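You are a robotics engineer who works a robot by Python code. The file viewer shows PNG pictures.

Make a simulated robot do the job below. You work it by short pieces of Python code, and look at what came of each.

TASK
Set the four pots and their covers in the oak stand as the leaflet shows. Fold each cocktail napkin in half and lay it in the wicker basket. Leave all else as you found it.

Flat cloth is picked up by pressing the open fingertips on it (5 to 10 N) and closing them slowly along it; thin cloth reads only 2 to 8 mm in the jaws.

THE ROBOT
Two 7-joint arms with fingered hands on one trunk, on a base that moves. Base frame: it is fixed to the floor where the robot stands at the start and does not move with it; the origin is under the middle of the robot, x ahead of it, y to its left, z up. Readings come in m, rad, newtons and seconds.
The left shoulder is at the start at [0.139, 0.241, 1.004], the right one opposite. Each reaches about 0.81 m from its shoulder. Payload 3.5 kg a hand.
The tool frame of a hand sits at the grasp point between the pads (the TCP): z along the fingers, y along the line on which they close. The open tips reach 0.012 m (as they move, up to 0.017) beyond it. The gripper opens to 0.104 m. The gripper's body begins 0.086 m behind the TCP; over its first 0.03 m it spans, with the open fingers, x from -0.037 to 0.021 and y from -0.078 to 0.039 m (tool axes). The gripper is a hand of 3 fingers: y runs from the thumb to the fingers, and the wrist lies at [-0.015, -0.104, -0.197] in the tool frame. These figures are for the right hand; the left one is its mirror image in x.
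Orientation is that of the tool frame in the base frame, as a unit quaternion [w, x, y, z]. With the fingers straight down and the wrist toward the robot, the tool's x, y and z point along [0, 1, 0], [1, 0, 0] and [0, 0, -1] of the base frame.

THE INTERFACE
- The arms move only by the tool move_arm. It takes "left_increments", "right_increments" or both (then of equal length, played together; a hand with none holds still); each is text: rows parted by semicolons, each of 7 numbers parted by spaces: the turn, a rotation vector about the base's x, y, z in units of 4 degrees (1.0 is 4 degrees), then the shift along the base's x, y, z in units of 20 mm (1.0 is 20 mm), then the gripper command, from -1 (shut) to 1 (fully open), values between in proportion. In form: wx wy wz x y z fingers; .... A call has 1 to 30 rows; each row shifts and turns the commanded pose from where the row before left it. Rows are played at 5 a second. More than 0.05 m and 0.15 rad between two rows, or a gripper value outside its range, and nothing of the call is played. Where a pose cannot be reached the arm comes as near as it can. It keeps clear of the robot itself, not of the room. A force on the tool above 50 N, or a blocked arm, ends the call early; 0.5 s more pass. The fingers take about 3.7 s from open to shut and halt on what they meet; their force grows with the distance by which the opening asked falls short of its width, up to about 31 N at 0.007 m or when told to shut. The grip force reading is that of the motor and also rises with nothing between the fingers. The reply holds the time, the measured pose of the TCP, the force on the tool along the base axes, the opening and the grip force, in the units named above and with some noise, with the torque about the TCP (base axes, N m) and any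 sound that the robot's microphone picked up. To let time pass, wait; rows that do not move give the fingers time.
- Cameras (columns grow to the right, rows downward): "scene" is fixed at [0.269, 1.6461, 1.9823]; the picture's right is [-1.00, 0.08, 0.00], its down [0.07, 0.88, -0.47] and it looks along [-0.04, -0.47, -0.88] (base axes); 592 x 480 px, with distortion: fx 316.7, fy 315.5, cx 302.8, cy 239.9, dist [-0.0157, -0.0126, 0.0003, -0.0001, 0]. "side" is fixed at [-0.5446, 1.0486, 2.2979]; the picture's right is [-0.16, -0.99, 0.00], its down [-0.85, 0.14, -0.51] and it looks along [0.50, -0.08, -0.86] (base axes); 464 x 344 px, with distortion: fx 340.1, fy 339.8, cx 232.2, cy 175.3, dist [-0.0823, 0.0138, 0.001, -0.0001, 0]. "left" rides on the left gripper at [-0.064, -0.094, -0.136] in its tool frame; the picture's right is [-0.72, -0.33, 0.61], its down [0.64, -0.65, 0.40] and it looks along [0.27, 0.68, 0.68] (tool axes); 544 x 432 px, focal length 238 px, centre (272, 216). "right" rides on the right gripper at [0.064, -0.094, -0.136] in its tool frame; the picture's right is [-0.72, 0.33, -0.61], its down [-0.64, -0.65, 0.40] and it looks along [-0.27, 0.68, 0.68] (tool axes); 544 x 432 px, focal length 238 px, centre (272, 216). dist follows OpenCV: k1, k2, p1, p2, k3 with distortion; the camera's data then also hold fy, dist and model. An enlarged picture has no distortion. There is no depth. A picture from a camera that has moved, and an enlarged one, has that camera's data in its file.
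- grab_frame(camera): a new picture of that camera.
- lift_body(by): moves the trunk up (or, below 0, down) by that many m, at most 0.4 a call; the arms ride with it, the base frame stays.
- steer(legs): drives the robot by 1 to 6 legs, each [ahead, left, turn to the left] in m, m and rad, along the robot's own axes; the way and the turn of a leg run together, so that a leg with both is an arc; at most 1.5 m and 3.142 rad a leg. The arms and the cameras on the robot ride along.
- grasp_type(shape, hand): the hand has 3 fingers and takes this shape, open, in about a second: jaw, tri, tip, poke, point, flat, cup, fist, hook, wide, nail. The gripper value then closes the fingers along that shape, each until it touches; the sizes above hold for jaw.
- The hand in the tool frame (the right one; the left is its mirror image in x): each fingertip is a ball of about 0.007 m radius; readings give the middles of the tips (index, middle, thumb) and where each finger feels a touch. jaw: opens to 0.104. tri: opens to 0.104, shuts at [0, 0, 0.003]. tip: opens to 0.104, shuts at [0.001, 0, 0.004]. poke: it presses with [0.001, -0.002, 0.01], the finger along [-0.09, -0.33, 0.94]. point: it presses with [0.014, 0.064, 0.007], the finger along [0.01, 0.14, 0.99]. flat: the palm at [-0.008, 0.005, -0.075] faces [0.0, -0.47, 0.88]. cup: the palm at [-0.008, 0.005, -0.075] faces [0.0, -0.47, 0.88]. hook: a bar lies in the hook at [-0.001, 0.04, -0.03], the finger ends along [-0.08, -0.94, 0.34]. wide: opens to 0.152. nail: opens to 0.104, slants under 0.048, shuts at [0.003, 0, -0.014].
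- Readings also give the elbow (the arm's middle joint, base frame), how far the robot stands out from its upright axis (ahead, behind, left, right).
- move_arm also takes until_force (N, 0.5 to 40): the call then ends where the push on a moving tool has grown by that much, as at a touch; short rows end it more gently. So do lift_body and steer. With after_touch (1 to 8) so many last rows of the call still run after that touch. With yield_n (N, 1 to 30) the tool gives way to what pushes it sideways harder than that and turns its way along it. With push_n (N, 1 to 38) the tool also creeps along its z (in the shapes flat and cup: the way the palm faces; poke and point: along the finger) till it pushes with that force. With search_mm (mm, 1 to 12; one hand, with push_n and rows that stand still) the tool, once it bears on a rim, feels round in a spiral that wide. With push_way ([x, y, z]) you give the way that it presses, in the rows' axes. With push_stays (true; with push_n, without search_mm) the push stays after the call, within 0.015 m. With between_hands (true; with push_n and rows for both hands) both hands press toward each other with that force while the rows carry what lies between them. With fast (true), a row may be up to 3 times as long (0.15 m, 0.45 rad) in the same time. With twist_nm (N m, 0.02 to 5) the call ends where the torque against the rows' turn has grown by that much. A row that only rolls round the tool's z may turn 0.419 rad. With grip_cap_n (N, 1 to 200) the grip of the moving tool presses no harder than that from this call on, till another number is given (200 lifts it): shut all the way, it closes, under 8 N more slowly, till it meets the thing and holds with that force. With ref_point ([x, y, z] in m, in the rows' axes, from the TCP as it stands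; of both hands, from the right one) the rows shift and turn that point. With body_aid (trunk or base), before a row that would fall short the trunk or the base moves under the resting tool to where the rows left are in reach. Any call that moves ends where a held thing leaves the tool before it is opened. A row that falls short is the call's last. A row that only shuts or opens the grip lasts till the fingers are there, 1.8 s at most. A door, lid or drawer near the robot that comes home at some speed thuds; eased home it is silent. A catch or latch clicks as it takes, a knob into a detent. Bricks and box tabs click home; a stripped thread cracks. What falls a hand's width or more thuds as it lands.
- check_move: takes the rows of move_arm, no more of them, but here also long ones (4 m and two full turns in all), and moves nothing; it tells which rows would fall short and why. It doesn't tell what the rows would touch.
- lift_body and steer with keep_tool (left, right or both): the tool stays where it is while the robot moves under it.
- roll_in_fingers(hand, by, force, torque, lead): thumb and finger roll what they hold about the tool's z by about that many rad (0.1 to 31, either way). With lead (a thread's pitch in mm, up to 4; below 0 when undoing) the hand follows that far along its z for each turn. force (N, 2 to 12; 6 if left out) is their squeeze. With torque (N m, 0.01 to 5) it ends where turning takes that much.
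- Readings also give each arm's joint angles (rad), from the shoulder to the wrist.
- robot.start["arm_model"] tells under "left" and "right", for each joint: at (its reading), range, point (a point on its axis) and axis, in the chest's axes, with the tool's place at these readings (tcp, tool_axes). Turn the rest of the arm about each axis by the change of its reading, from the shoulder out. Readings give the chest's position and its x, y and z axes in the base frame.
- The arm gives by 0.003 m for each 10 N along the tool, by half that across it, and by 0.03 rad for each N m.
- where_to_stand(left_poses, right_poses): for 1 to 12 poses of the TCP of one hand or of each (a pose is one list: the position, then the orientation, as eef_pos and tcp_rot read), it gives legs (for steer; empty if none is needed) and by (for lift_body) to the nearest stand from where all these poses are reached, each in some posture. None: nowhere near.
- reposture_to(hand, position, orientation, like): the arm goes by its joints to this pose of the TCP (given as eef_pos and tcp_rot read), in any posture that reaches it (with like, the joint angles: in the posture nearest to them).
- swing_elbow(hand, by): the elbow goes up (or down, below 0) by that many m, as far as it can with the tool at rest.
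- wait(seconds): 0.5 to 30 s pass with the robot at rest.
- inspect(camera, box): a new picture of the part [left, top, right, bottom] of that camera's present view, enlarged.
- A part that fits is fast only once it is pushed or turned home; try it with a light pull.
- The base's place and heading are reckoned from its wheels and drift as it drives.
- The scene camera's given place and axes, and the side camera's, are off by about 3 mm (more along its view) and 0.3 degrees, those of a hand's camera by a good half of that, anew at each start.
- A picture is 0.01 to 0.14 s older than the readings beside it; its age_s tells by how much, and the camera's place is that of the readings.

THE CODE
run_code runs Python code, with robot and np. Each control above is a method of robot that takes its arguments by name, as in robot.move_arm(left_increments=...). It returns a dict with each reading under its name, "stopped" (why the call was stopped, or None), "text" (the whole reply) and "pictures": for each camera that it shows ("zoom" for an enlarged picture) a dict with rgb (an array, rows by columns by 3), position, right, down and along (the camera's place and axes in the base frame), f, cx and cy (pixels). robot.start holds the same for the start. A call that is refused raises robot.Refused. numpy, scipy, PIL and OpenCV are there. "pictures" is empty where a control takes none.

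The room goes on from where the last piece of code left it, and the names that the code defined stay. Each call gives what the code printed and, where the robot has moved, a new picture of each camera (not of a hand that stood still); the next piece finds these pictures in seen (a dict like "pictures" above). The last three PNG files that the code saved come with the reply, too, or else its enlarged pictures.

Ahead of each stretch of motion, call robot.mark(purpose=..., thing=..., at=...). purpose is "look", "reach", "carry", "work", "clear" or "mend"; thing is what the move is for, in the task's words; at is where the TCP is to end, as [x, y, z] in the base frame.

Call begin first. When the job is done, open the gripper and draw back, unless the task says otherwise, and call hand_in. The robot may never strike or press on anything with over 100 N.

Request:
begin()

```text
The code runs in /workdir/runs/start0.
clock: 0.0
left_eef_pos: [0.3669, 0.4516, 1.0388]
left_tcp_rot: [-0.001, 0.707, 0.707, -0.001]
left_wrist_force: [0.0, 0.0, 0.0]
left_ft_torque: [0.0, 0.0, 0.0]
left_gripper_width: 0.1037
left_grasp_force: 0.1
left_shape: jaw
left_fingertips: [[-0.0056, 0.0577, 0.0027], [0.0105, 0.0591, 0.0038], [-0.0002, -0.0585, 0.0019]]
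left_joint angles: [-0.988, 1.407, 2.318, 2.066, 1.801, -1.845, 0.387]
left_elbow: [0.106, 0.541, 1.016]
right_eef_pos: [0.5129, 0.0298, 1.043]
right_tcp_rot: [0.0, 0.706, 0.708, 0.0]
right_wrist_force: [0.0, 0.0, 0.0]
right_ft_torque: [0.0, 0.0, 0.0]
right_gripper_width: 0.1037
right_grasp_force: 0.0
right_shape: jaw
right_fingertips: [[0.0062, 0.0579, 0.0026], [-0.0112, 0.0588, 0.0042], [0.0005, -0.0591, 0.0023]]
right_joint angles: [2.519, 0.152, -1.442, 1.632, 1.541, -1.695, 1.473]
right_elbow: [0.385, -0.258, 1.18]
trunk travel left (down, up): [-0.105, 0.649]
robot x, y, heading: [0.0015, 0.001, 0.006]
stands out: [0.59, 0.24, 0.61, 0.31]
chest position: [0.12, -0.0001, 1.0109]
chest axes: [[0.9428, 0.0, -0.3334], [0.0, 1.0, 0.0], [0.3334, 0.0, 0.9428]]
at 0 s; pictures: scene, right, left, side
```

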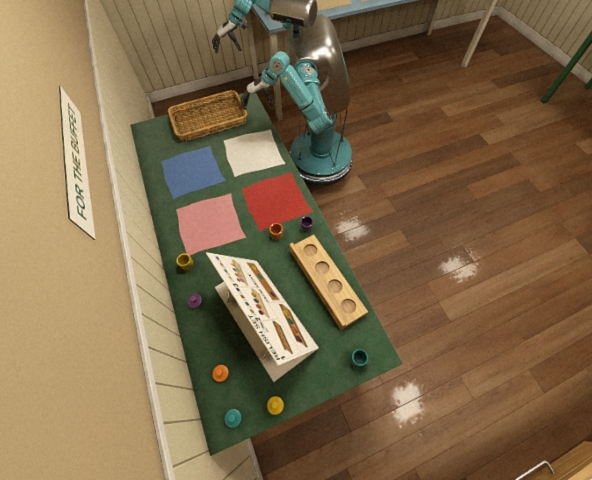

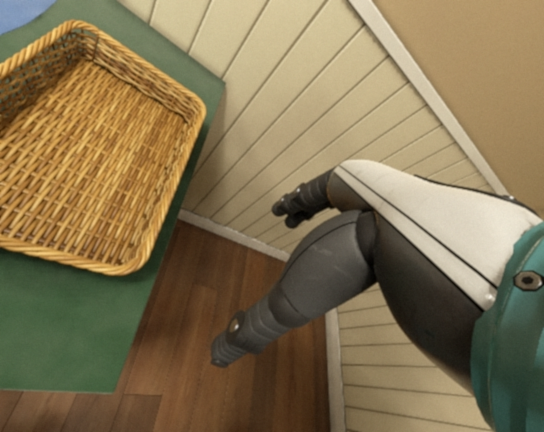

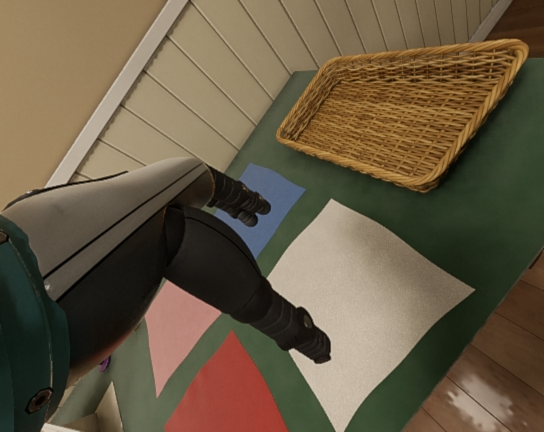

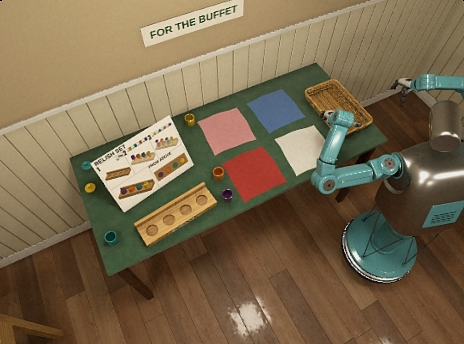

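```python
from PIL import Image
import cv2
print(robot.start.keys())
print({k:(v if k!='rgb' else v.shape) for k,v in robot.start['pictures']['scene'].items()})
print({k:(v if k!='rgb' else v.shape) for k,v in robot.start['pictures']['side'].items()})
r=robot.inspect(camera='side',box=[85,110,200,220])
z=r['pictures']['zoom']; print({k:(v if k!='rgb' else v.shape) for k,v in z.items()})
Image.fromarray(z['rgb']).save('a.png')
r=robot.inspect(camera='scene',box=[195,245,330,385])
z2=r['pictures']['zoom']; print({k:(v if k!='rgb' else v.shape) for k,v in z2.items()})
Image.fromarray(z2['rgb']).save('b.png')
print(robot.start['arm_model'])
```

```text
dict_keys(['stopped', 'text', 'clock', 'left_eef_pos', 'left_tcp_rot', 'left_wrist_force', 'left_ft_torque', 'left_gripper_width', 'left_grasp_force', 'left_shape', 'left_fingertips', 'left_joint angles', 'left_elbow', 'right_eef_pos', 'right_tcp_rot', 'right_wrist_force', 'right_ft_torque', 'right_gripper_width', 'right_grasp_force', 'right_shape', 'right_fingertips', 'right_joint angles', 'right_elbow', 'trunk travel left (down, up)', 'robot x, y, heading', 'stands out', 'chest position', 'chest axes', 'pictures', 'arm_model'])
{'position': array([0.269 , 1.6461, 1.9823]), 'right': array([-0.9971,  0.0756,  0.    ]), 'down': array([ 0.0668,  0.8801, -0.47  ]), 'along': array([-0.0355, -0.4687, -0.8826]), 'f': 316.7, 'cx': 302.8, 'cy': 239.9, 'fy': 315.5, 'dist': array([-0.0157, -0.0126,  0.0003, -0.0001,  0.    ]), 'model': 'radial', 'age_s': 0.027, 'rgb': (480, 592, 3)}
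{'position': array([-0.5446,  1.0486,  2.2979]), 'right': array([-0.1575, -0.9875,  0.    ]), 'down': array([-0.8511,  0.1358, -0.5072]), 'along': array([ 0.5009, -0.0799, -0.8618]), 'f': 340.1, 'cx': 232.2, 'cy': 175.3, 'fy': 339.8, 'dist': array([-0.0823,  0.0138,  0.001 , -0.0001,  0.    ]), 'model': 'radial', 'age_s': 0.024, 'rgb': (344, 464, 3)}
{'position': array([-0.5446,  1.0486,  2.2979]), 'right': array([-0.1575, -0.9875,  0.    ]), 'down': array([-0.8511,  0.1358, -0.5072]), 'along': array([ 0.5009, -0.0799, -0.8618]), 'f': 1055.9, 'cx': 514.8, 'cy': 206.9, 'age_s': 0.024, 'rgb': (348, 464, 3)}
{'position': array([0.269 , 1.6461, 1.9823]), 'right': array([-0.9971,  0.0756,  0.    ]), 'down': array([ 0.0668,  0.8801, -0.47  ]), 'along': array([-0.0355, -0.4687, -0.8826]), 'f': 1080.7, 'cx': 434.3, 'cy': -17.6, 'age_s': 0.027, 'rgb': (483, 592, 3)}
{'left': {'at': [-0.98768, 1.40639, 2.3185, 2.06664, 1.80153, -1.84534, 0.38711], 'range': [[-1.15192, 2.96706], [-0.40143, 2.56563], [-2.56563, 2.56563], [0.03491, 2.51327], [-2.86234, 2.86234], [-2.00713, 2.00713], [-3.00197, 3.00197]], 'point': [[0.02, 0.1735, 0.0], [0.02, 0.2405, 0.0], [0.0076, 0.3298, -0.0082], [-0.0146, 0.5415, 0.0006], [0.0088, 0.5357, 0.091], [0.0593, 0.4668, 0.26], [0.1052, 0.4668, 0.2295]], 'axis': [[0.0, -1.0, 0.0], [0.5506, 0.0, -0.8348], [0.1366, -0.9865, 0.0901], [0.9637, 0.1113, -0.2427], [-0.2668, 0.3638, -0.8924], [-0.2096, -0.9258, -0.3147], [-0.8331, 0.0006, 0.5531]], 'slides': [False, False, False, False, False, False, False], 'tcp': [0.2234, 0.4516, 0.1086], 'tool_axes': [[0.0008, 1.0, 0.0002], [0.9431, -0.0009, 0.3325], [0.3325, -0.0001, -0.9431]]}, 'right': {'at': [2.51921, 0.15149, -1.44199, 1.63101, 1.54078, -1.69454, 1.47306], 'range': [[-1.15192, 2.96706], [-0.40143, 2.56563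], [-2.56563, 2.56563], [0.03491, 2.51327], [-2.86234, 2.86234], [-2.00713, 2.00713], [-3.00197, 3.00197]], 'point': [[0.02, -0.1735, 0.0], [0.02, -0.2405, 0.0], [0.0721, -0.2542, 0.0727], [0.1933, -0.2578, 0.2479], [0.2052, -0.1725, 0.2844], [0.1954, 0.0145, 0.3124], [0.2413, 0.0146, 0.282]], 'axis': [[0.0, -1.0, 0.0], [0.8125, 0.0, -0.583], [0.5763, -0.1508, 0.8032], [-0.817, -0.1269, 0.5624], [-0.0518, 0.9877, 0.1477], [0.5495, -0.0953, 0.83], [0.8339, 0.0013, -0.5519]], 'slides': [False, False, False, False, False, False, False], 'tcp': [0.3597, 0.0298, 0.1613], 'tool_axes': [[-0.0023, 1.0, -0.0012], [0.9426, 0.0026, 0.3338], [0.3338, -0.0004, -0.9426]]}}
at 0 s; pictures: a.png, b.png
```

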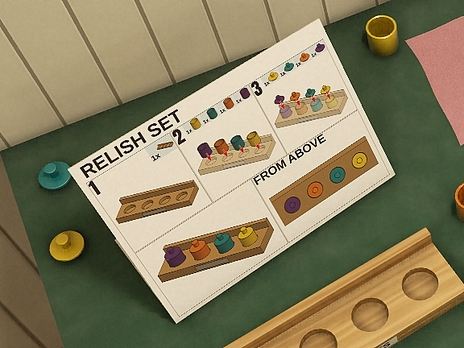

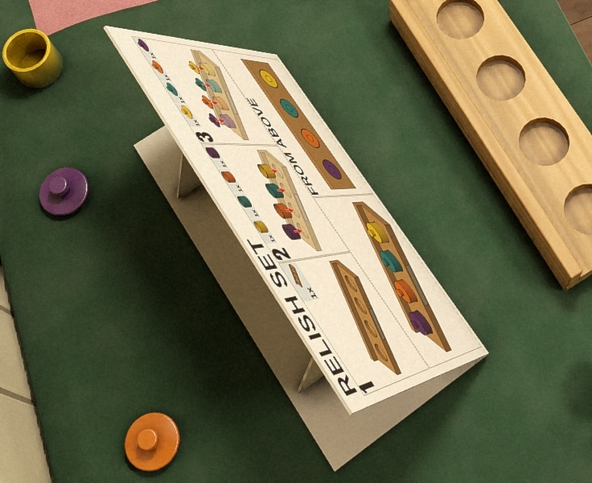

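```python
def zoom(cam,box,name=None,scale=2):
    r=robot.inspect(camera=cam,box=box)
    z=r['pictures']['zoom']
    if name:
        im=Image.fromarray(z['rgb'])
        im=im.resize((im.width*scale,im.height*scale),Image.LANCZOS); im.save(name)
    return z
za=zoom('side',[135,115,200,175],'a.png')
zb=zoom('side',[95,150,160,210],'b.png')
zc=zoom('side',[125,175,225,250],'c.png')
```

```text
at 0 s; pictures: a.png, b.png, c.png
```

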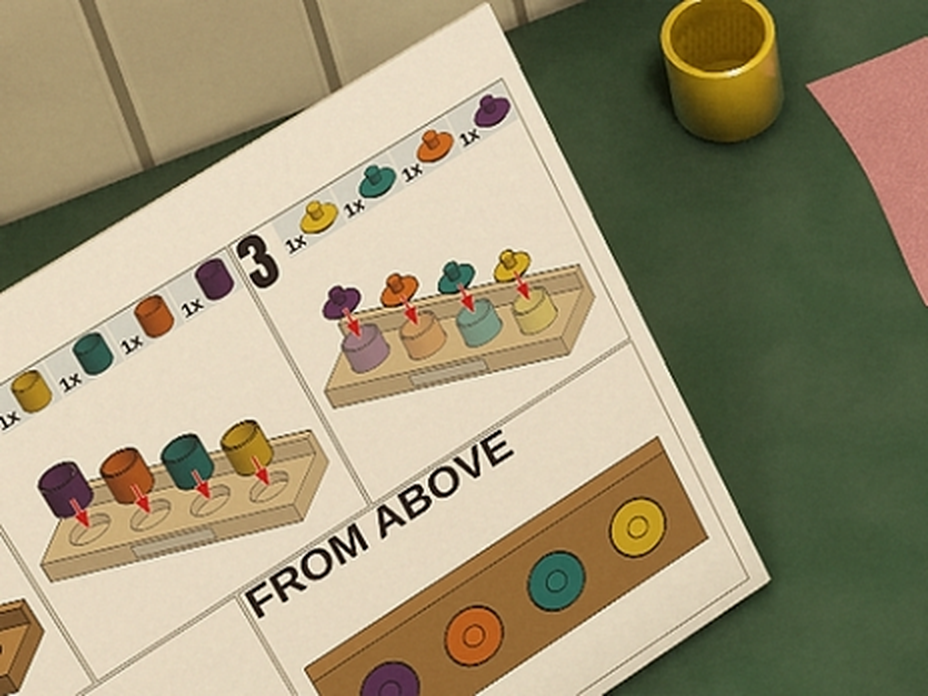

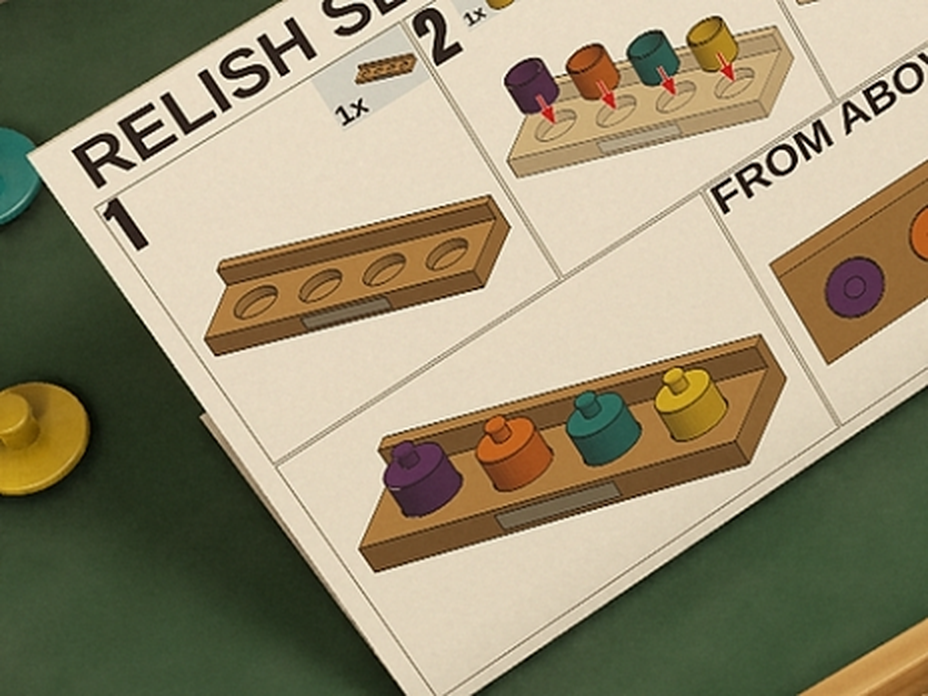

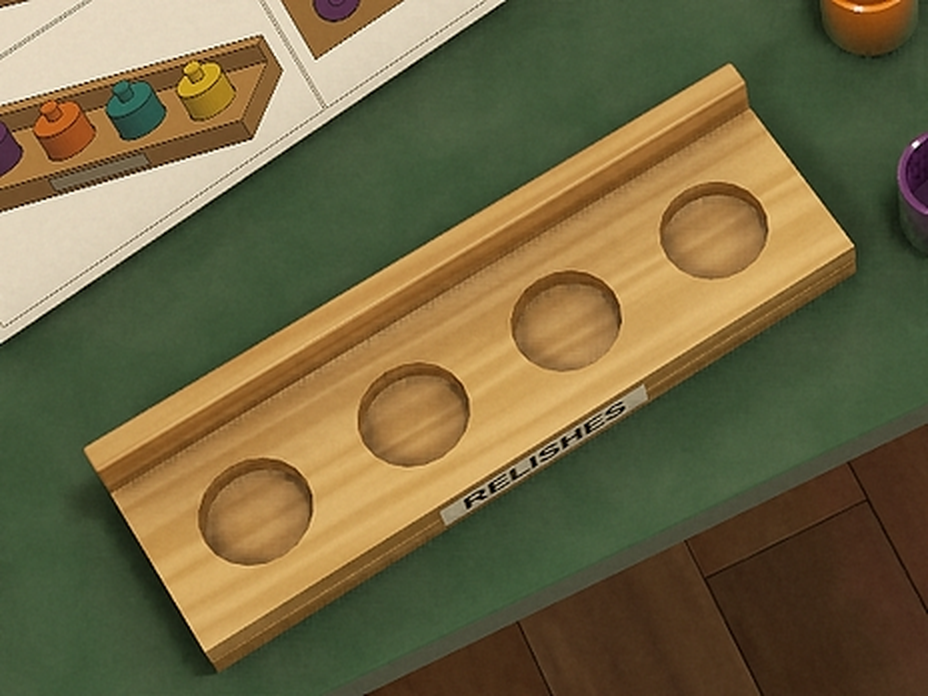

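```python
def ray(p,u,v):
    if 'dist' in p and p.get('dist') is not None:
        K=np.array([[p['f'],0,p['cx']],[0,p.get('fy',p['f']),p['cy']],[0,0,1.]])
        x,y=cv2.undistortPoints(np.array([[[u,v]]],float),K,np.array(p['dist'],float))[0,0]
    else:
        x=(u-p['cx'])/p['f']; y=(v-p['cy'])/p['f']
    d=np.array(p['along'])+x*np.array(p['right'])+y*np.array(p['down'])
    return np.array(p['position']),d/np.linalg.norm(d)
def onz(p,u,v,z):
    o,d=ray(p,u,v); return o+d*(z-o[2])/d[2]
def tri(*obs):
    A=np.zeros((3,3));b=np.zeros(3);rs=[]
    for p,u,v in obs:
        o,d=ray(p,u,v);M=np.eye(3)-np.outer(d,d);A+=M;b+=M@o;rs.append((o,d))
    X=np.linalg.solve(A,b)
    return X,[np.linalg.norm(np.cross(X-o,d)) for o,d in rs]
def proj(p,X):
    X=np.atleast_2d(np.array(X,float))-np.array(p['position'])
    R=np.array([p['right'],p['down'],p['along']])
    c=X@R.T
    if 'dist' in p and p.get('dist') is not None:
        K=np.array([[p['f'],0,p['cx']],[0,p.get('fy',p['f']),p['cy']],[0,0,1.]])
        return cv2.projectPoints(c,np.zeros(3),np.zeros(3),K,np.array(p['dist'],float))[0][:,0]
    return np.stack([c[:,0]/c[:,2]*p['f']+p['cx'],c[:,1]/c[:,2]*p['f']+p['cy']],1)
np.set_printoptions(precision=4,suppress=True)
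S0=robot.start['pictures']['scene']; D0=robot.start['pictures']['side']
# table corners
print(tri((S0,401,363),(D0,108,275)))
print(tri((S0,211,454),(D0,69,158)))
print(tri((S0,131,125),(D0,316,62)))
# napkin corners
print(tri((S0,246,237),(D0,216,154)))
print(tri((S0,177,209),(D0,234,108)))
print(tri((S0,259,231),(D0,221,167)))
Image.fromarray(S0['rgb']).resize((1184,960),Image.LANCZOS).save('a.png')
Image.fromarray(D0['rgb']).resize((1392,1032),Image.LANCZOS).save('b.png')
```

```text
(array([-0.0893,  1.5351,  0.7901]), [np.float64(0.0012274442522636532), np.float64(0.0012274442522633429)])
(array([0.5648, 1.7559, 0.8078]), [np.float64(0.0010612451915673114), np.float64(0.001061245191566553)])
(array([1.0932, 0.2343, 0.785 ]), [np.float64(0.0043122382879873), np.float64(0.004312238287986932)])
(array([0.4664, 0.9779, 0.7956]), [np.float64(0.006326632351160302), np.float64(0.00632663235116031)])
(array([0.7646, 0.8285, 0.8117]), [np.float64(0.001748345647723873), np.float64(0.001748345647723712)])
(array([0.4038, 0.9537, 0.7784]), [np.float64(0.006391192177663088), np.float64(0.006391192177663158)])
at 0 s; pictures: a.png, b.png
```

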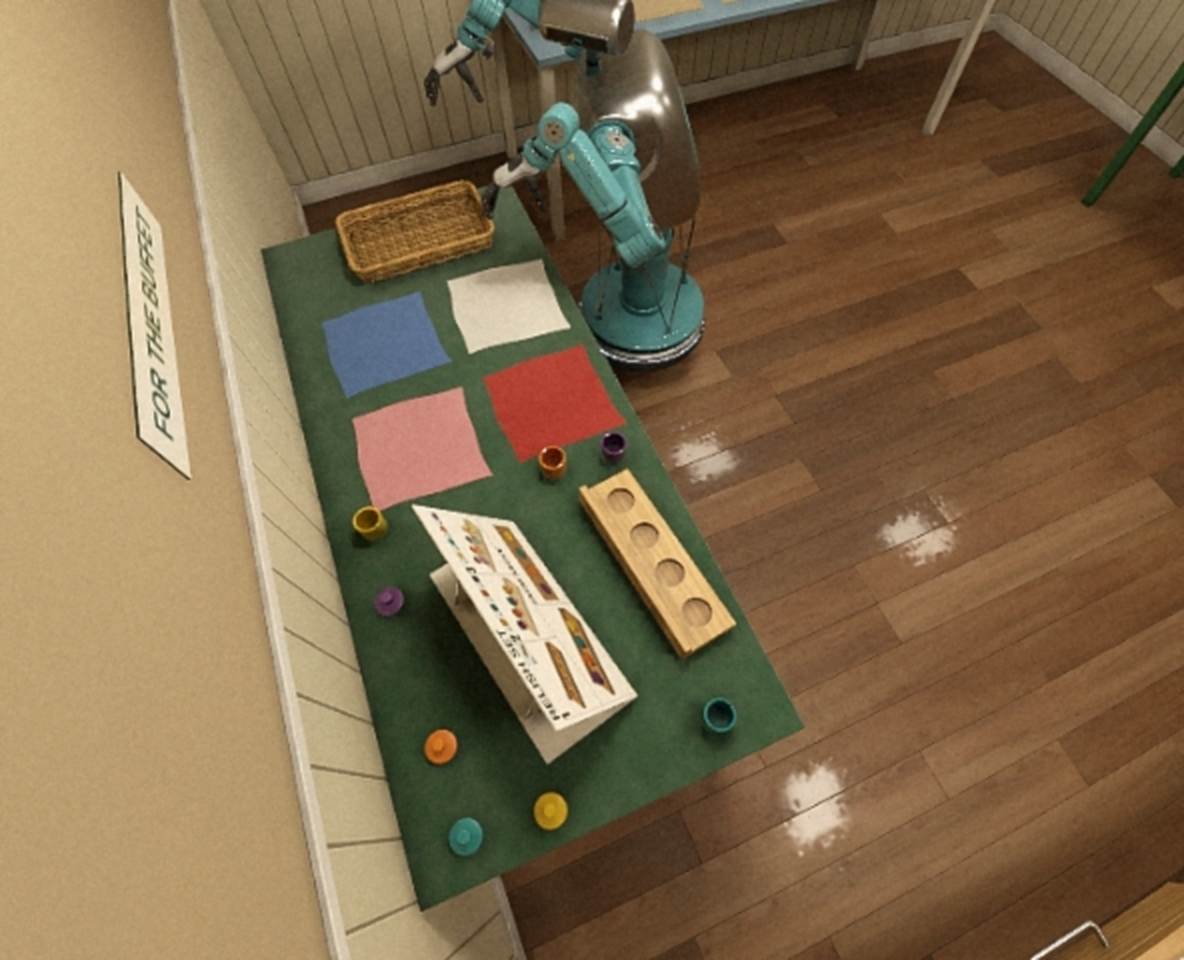

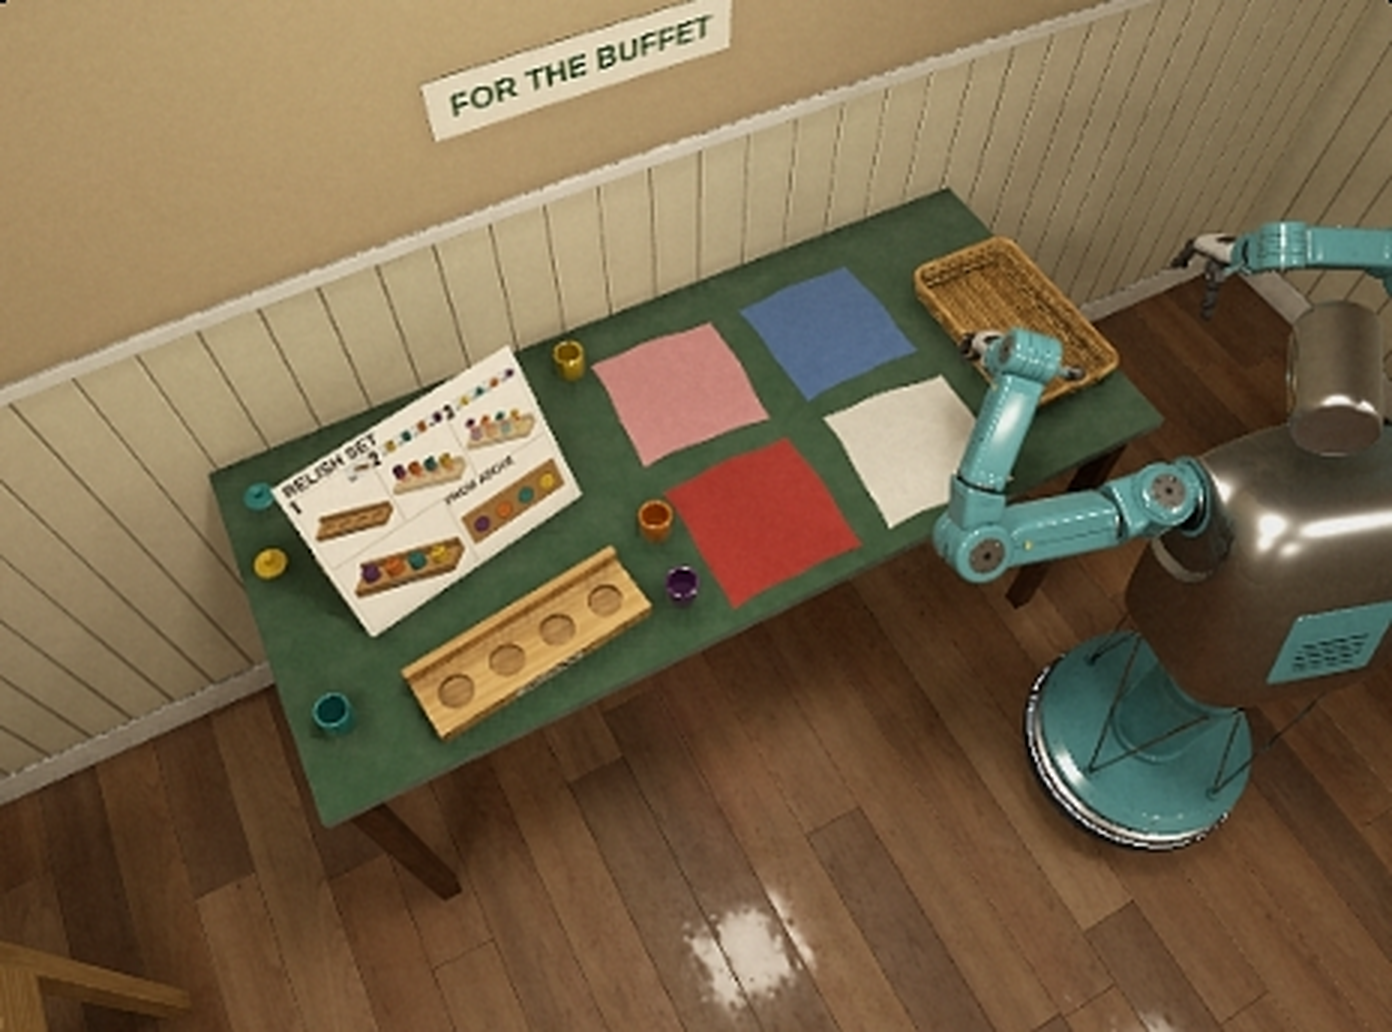

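```python
def tiles(cam,boxes):
    return [robot.inspect(camera=cam,box=list(b))['pictures']['zoom'] for b in boxes]
def grid(x0,y0,x1,y1,w,h):
    nx=int(np.ceil((x1-x0-w)/(w*0.9)))+1; ny=int(np.ceil((y1-y0-h)/(h*0.9)))+1
    return [(int(x),int(y),int(x)+w,int(y)+h) for x in np.linspace(x0,x1-w,nx) for y in np.linspace(y0,y1-h,ny)]
TS=tiles('scene',grid(125,80,410,460,120,97))
TD=tiles('side',grid(60,55,395,285,96,71))
print(len(TS),len(TD))
def ortho(ts,O,ex,ey,ur,vr,z,res=0.001):
    # image: right = -v (v to the left), up = +u
    us=np.arange(ur[1],ur[0],-res); vs=np.arange(vr[1],vr[0],-res)
    U,V=np.meshgrid(us,vs,indexing='ij')
    P=np.array([O[0],O[1],0])+U[...,None]*np.array([ex[0],ex[1],0])+V[...,None]*np.array([ey[0],ey[1],0]); P[...,2]=z
    out=np.zeros(U.shape+(3,),np.uint8); best=np.full(U.shape,-1.)
    for p in ts:
        q=proj(p,P.reshape(-1,3)).reshape(U.shape+(2,)).astype(np.float32)
        h,w=p['rgb'].shape[:2]
        m=np.minimum(np.minimum(q[...,0],w-1-q[...,0]),np.minimum(q[...,1],h-1-q[...,1]))
        dep=(P-np.array(p['position']))@np.array(p['along'])
        m[dep<=0]=-5
        im=cv2.remap(np.ascontiguousarray(p['rgb']),q[...,0],q[...,1],cv2.INTER_LINEAR)
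        s=(m>best)&(m>0); out[s]=im[s]; best[s]=m[s]
    return out
a=np.radians(18.8); ex=np.array([np.cos(a),np.sin(a)]); ey=np.array([-np.sin(a),np.cos(a)])
A=ortho(TS,(0,0),ex,ey,(0.35,1.2),(-0.2,1.55),0.795,0.00125)
B=ortho(TD,(0,0),ex,ey,(0.35,1.2),(-0.2,1.55),0.795,0.00125)
Image.fromarray(A).save('a.png');Image.fromarray(B).save('b.png');Image.fromarray(((A.astype(int)+B)//2).astype(np.uint8)).save('c.png')
```

```text
15 16
at 0 s; pictures: a.png, b.png, c.png
```

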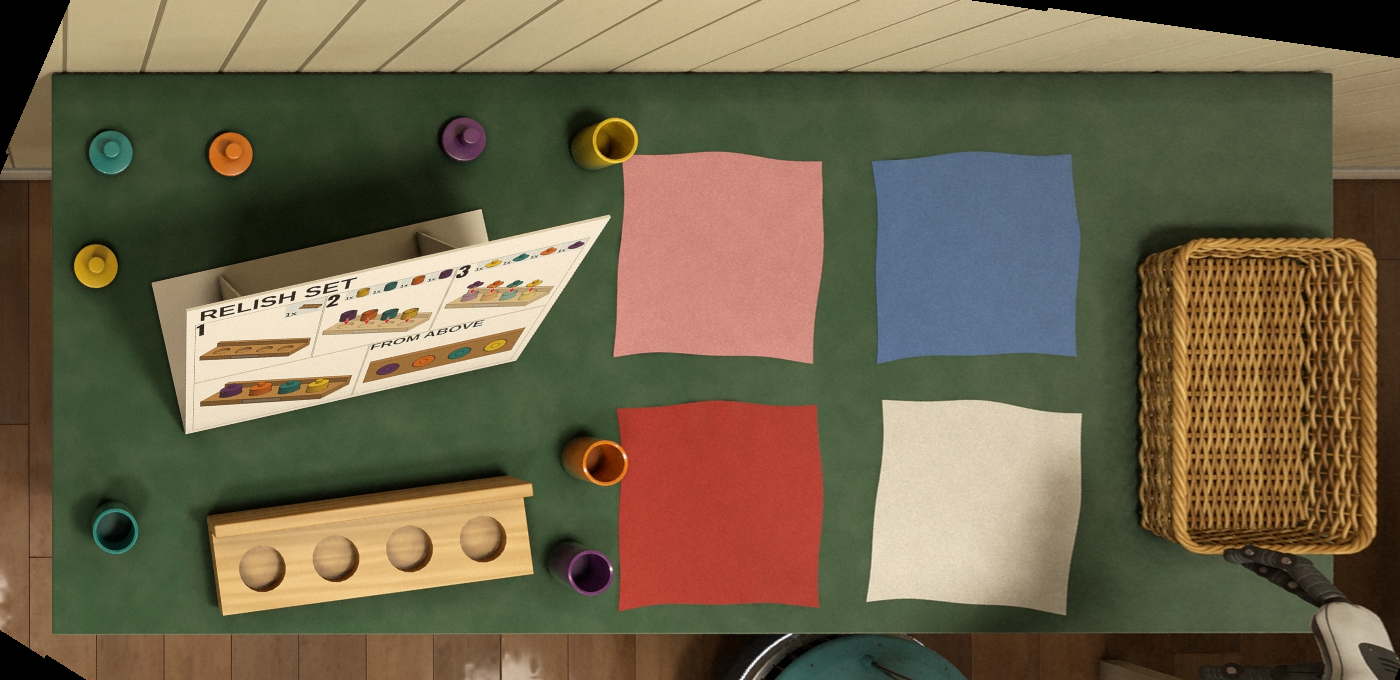

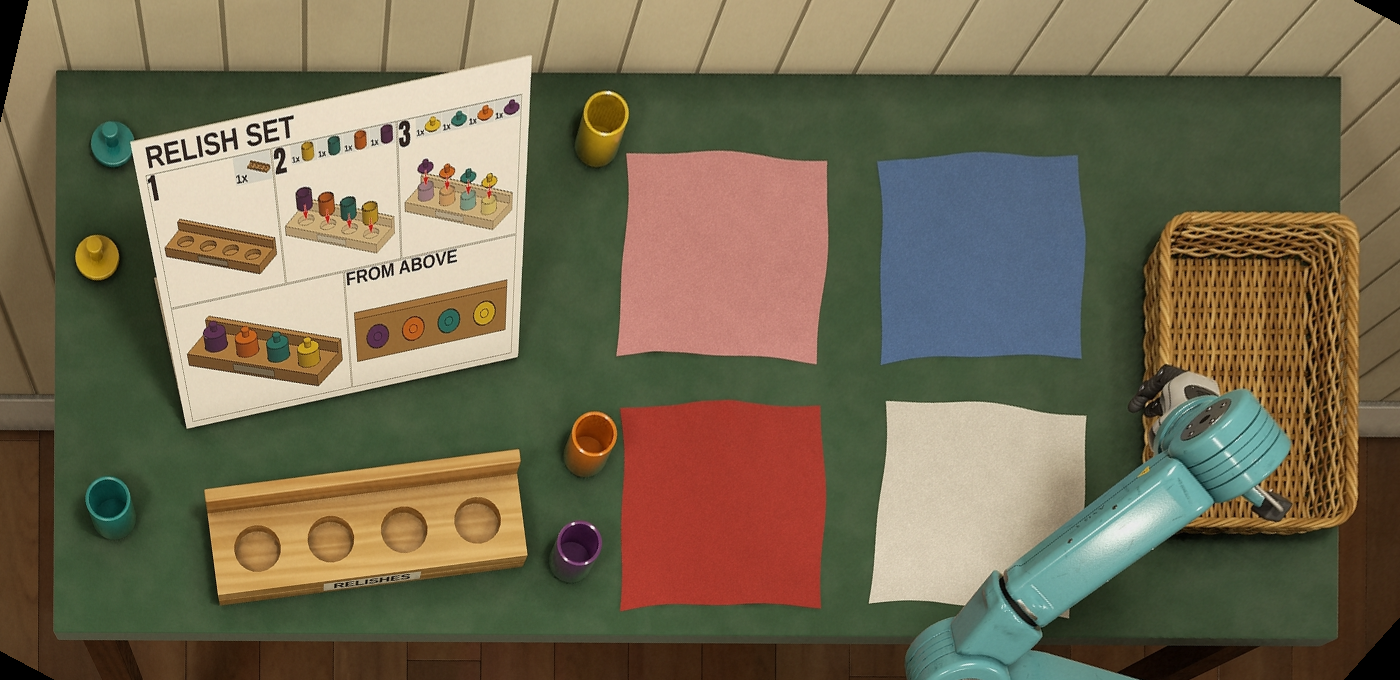

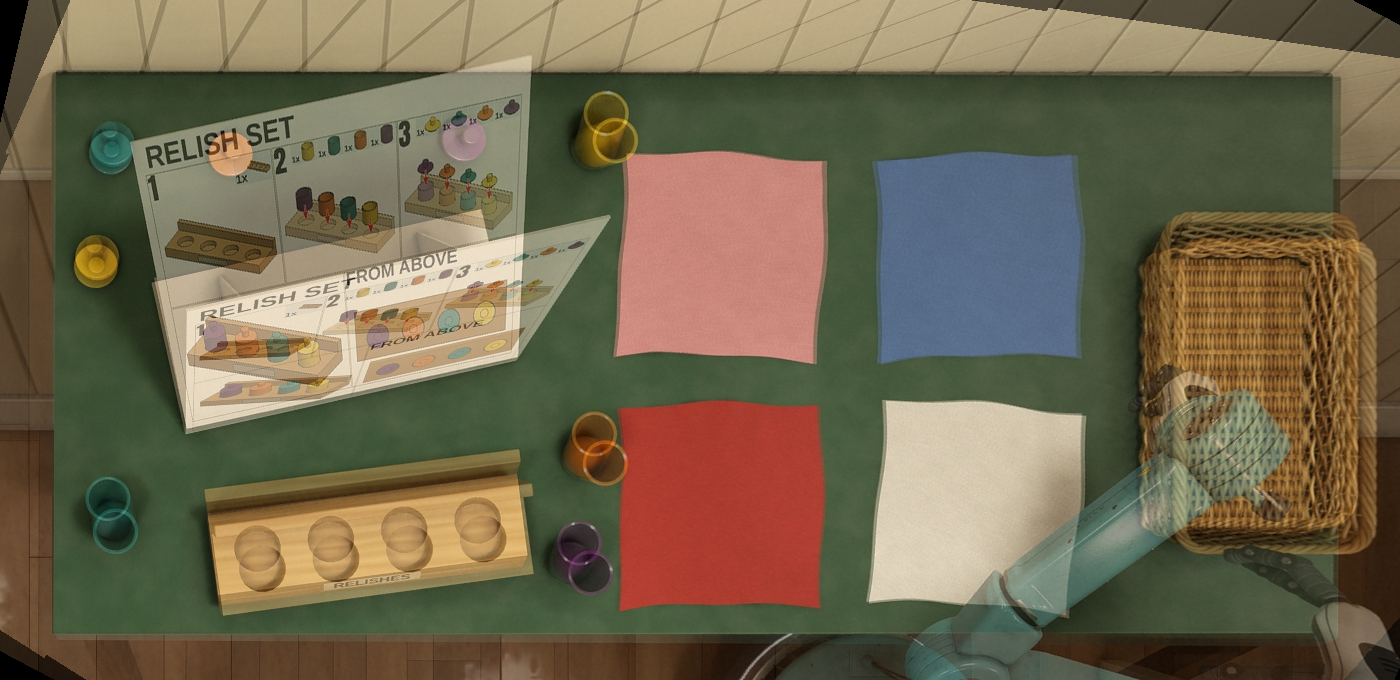

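```python
EX=np.array([np.cos(a),np.sin(a),0]);EY=np.array([-np.sin(a),np.cos(a),0]);EZ=np.array([0,0,1.])
RT=np.stack([EX,EY,EZ],1)
def T2B(p): return RT@np.array(p,float)
def B2T(p): return RT.T@np.array(p,float)
def mp(c,r): return T2B([1.2-r*.00125,1.55-c*.00125,0.795])
def trim(pa,pb):
    A_=np.zeros((3,3));b=np.zeros(3);rs=[]
    for o,q in ((S0['position'],mp(*pa)),(D0['position'],mp(*pb))):
        d=q-o;d/=np.linalg.norm(d);M=np.eye(3)-np.outer(d,d);A_+=M;b+=M@o;rs.append((o,d))
    X=np.linalg.solve(A_,b)
    return B2T(X),round(float(np.linalg.norm(np.cross(X-rs[0][0],rs[0][1]))),4)
print('cams',B2T(S0['position']),B2T(D0['position']))
for n,pa,pb in [('teal',(115.5,531),(108.5,499)),('purple',(590,573),(579,543)),('orange',(605,463),(594,434)),('yellow',(615,141),(606,115)),
 ('leafTL',(187,310),(131,141)),('leafTR',(610,215),(531,56)),('leafBL',(186,433),(187,428)),('leafBR',(517,361),(518,357)),
 ('h1',(262,568),(257.5,548)),('h2',(336,558),(331,539)),('h3',(409.5,548.5),(404,529.5)),('h4',(483,539),(477.5,520)),
 ('railL',(211,528),(205,490)),('railR',(532,485),(519,451)),
 ('tealknob',(111,150),(112,129)),('yelknob',(96,264),(96,243)),
 ('pinkBL',(613,356),(616,355)),('pinkBR',(813,363),(817,364)),('pinkTR',(822,161),(827,161)),('redBL',(619,611),(620,611)),('redBR',(819,607),(821,607)),('blueTR',(1072,154),(1078,155)),('whiteTR',(1082,413),(1086,416)),
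 ('basketTL',(1183,245),(1172,218)),('basketBR',(1370,547),(1352,521)),('tabTL',(52,72),(56,70)),('tabTR',(1332,73),(1341,77))]:
    print(n,*trim(pa,pb))
z1=zoom('scene',[205,395,295,435],'a.png')
z2=zoom('side',[75,155,115,200],'b.png')
z3=zoom('scene',[165,245,215,315],'c.png')
```

```text
cams [0.7851 1.4716 1.9823] [-0.1776  1.1682  2.2979]
teal [0.5483 1.407  0.8498] 0.0017
purple [0.497  0.8391 0.8455] 0.0014
orange [0.6287 0.8209 0.8452] 0.0015
yellow [1.0154 0.8064 0.8424] 0.0023
leafTL [0.8071 1.3493 1.0648] 0.0024
leafTR [0.8997 0.9371 1.058 ] 0.0018
leafBL [0.6601 1.317  0.8027] 0.0016
leafBR [0.7495 0.9048 0.8004] 0.0015
h1 [0.4989 1.2282 0.8288] 0.0015
h2 [0.5106 1.1381 0.8273] 0.0012
h3 [0.5221 1.0488 0.8274] 0.0012
h4 [0.5337 0.959  0.8271] 0.0014
railL [0.5541 1.2922 0.8577] 0.004
railR [0.6036 0.9128 0.8539] 0.0012
tealknob [1.0071 1.4086 0.8316] 0.0048
yelknob [0.8686 1.4274 0.8317] 0.0041
pinkBL [0.7556 0.7814 0.7941] 0.0017
pinkBR [0.7467 0.5283 0.7903] 0.0016
pinkTR [1.0007 0.5161 0.7901] 0.0021
redBL [0.4362 0.7753 0.7944] 0.0005
redBR [0.4412 0.5242 0.7938] 0.001
blueTR [1.0098 0.2001 0.7881] 0.0019
whiteTR [0.6834 0.1887 0.7879] 0.0008
basketTL [0.8909 0.1213 0.841 ] 0.0029
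basketBR [ 0.5266 -0.1002  0.8405] 0.0002
tabTL [1.1107 1.4824 0.7959] 0.0028
tabTR [ 1.1136 -0.136   0.7813] 0.0018
at 0 s; pictures: a.png, b.png, c.png
```

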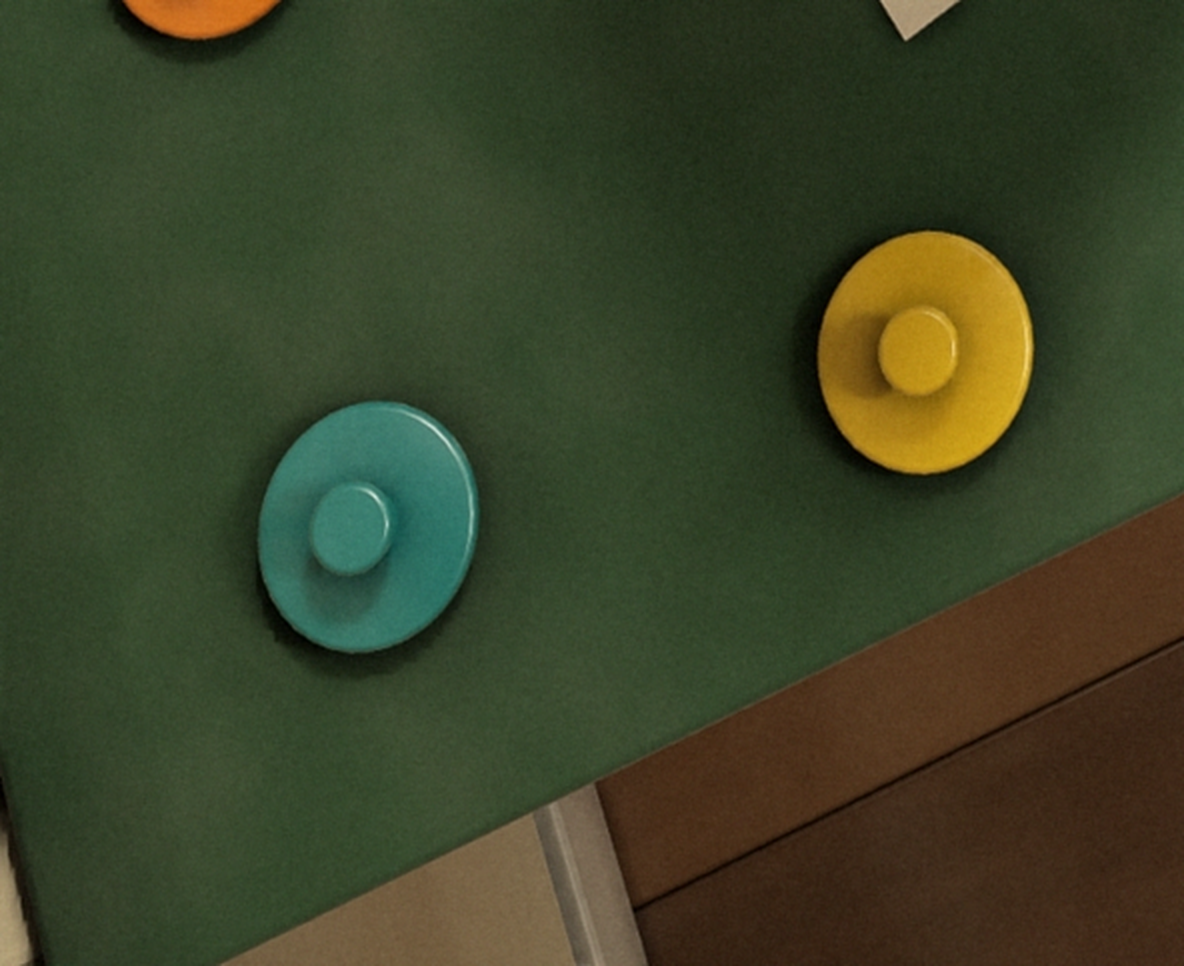

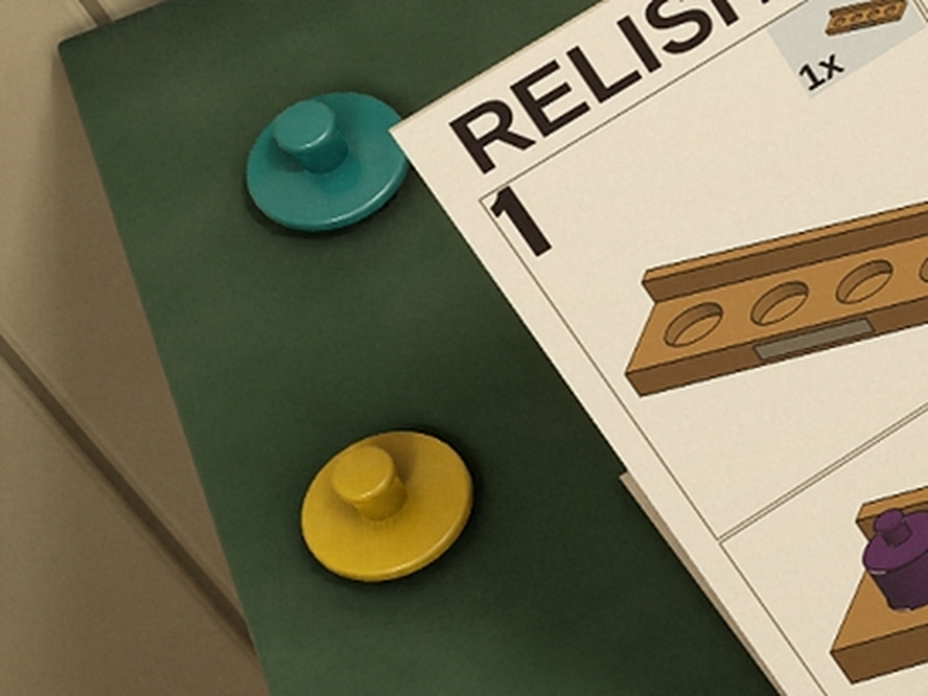

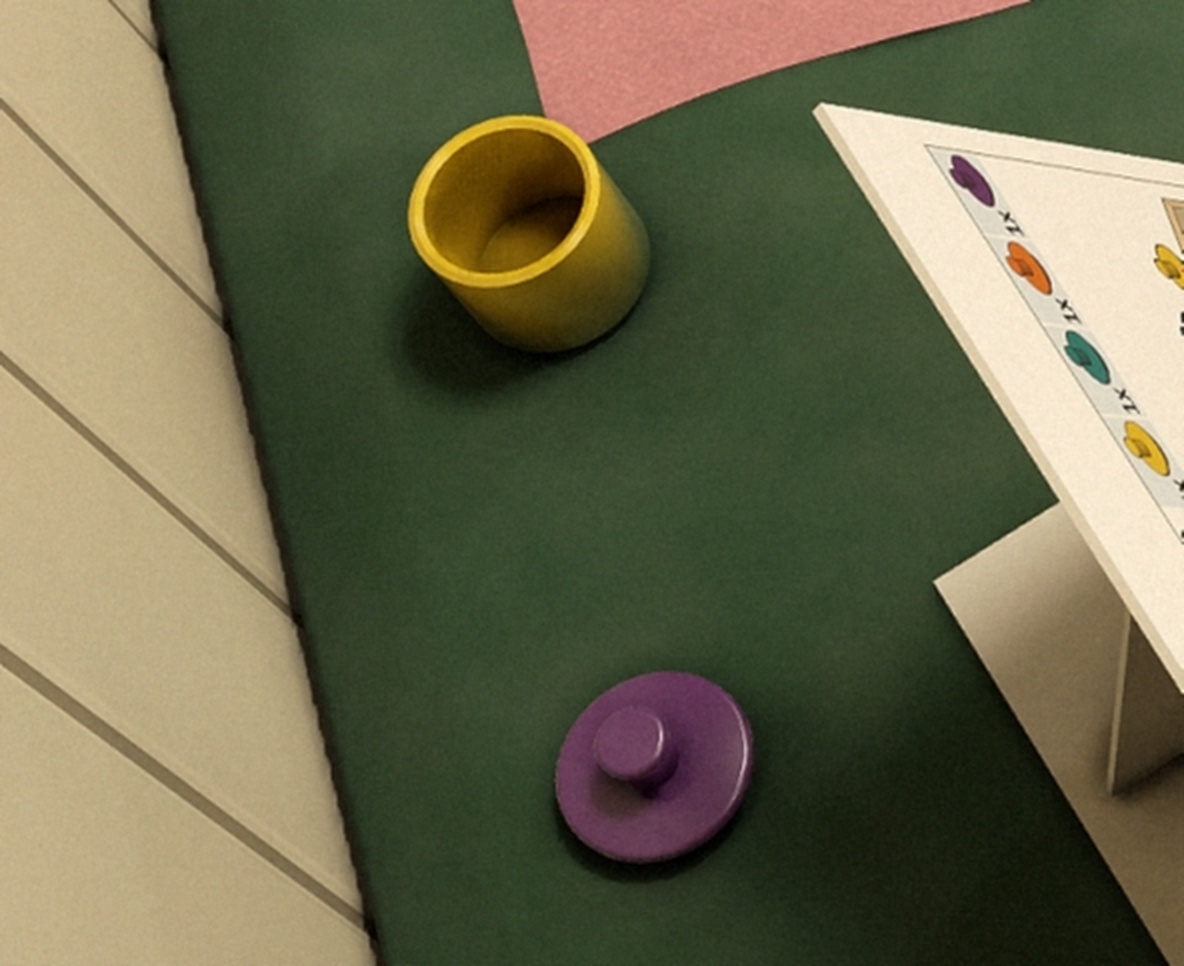

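```python
zr1=zoom('scene',[200,0,420,190],'a.png')
zr2=zoom('side',[300,60,464,300],'b.png')
print(robot.start['text'])
Image.fromarray(robot.start['pictures']['left']['rgb']).resize((1088,864),Image.LANCZOS).save('c.png')
import inspect as _i
print([m for m in dir(robot) if not m.startswith('_')])
```

```text
clock: 0.0
left_eef_pos: [0.3669, 0.4516, 1.0388]
left_tcp_rot: [-0.001, 0.707, 0.707, -0.001]
left_wrist_force: [0.0, 0.0, 0.0]
left_ft_torque: [0.0, 0.0, 0.0]
left_gripper_width: 0.1037
left_grasp_force: 0.1
left_shape: jaw
left_fingertips: [[-0.0056, 0.0577, 0.0027], [0.0105, 0.0591, 0.0038], [-0.0002, -0.0585, 0.0019]]
left_joint angles: [-0.988, 1.407, 2.318, 2.066, 1.801, -1.845, 0.387]
left_elbow: [0.106, 0.541, 1.016]
right_eef_pos: [0.5129, 0.0298, 1.043]
right_tcp_rot: [0.0, 0.706, 0.708, 0.0]
right_wrist_force: [0.0, 0.0, 0.0]
right_ft_torque: [0.0, 0.0, 0.0]
right_gripper_width: 0.1037
right_grasp_force: 0.0
right_shape: jaw
right_fingertips: [[0.0062, 0.0579, 0.0026], [-0.0112, 0.0588, 0.0042], [0.0005, -0.0591, 0.0023]]
right_joint angles: [2.519, 0.152, -1.442, 1.632, 1.541, -1.695, 1.473]
right_elbow: [0.385, -0.258, 1.18]
trunk travel left (down, up): [-0.105, 0.649]
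robot x, y, heading: [0.0015, 0.001, 0.006]
stands out: [0.59, 0.24, 0.61, 0.31]
chest position: [0.12, -0.0001, 1.0109]
chest axes: [[0.9428, 0.0, -0.3334], [0.0, 1.0, 0.0], [0.3334, 0.0, 0.9428]]
['Refused', 'start']
at 0 s; pictures: a.png, b.png, c.png
```

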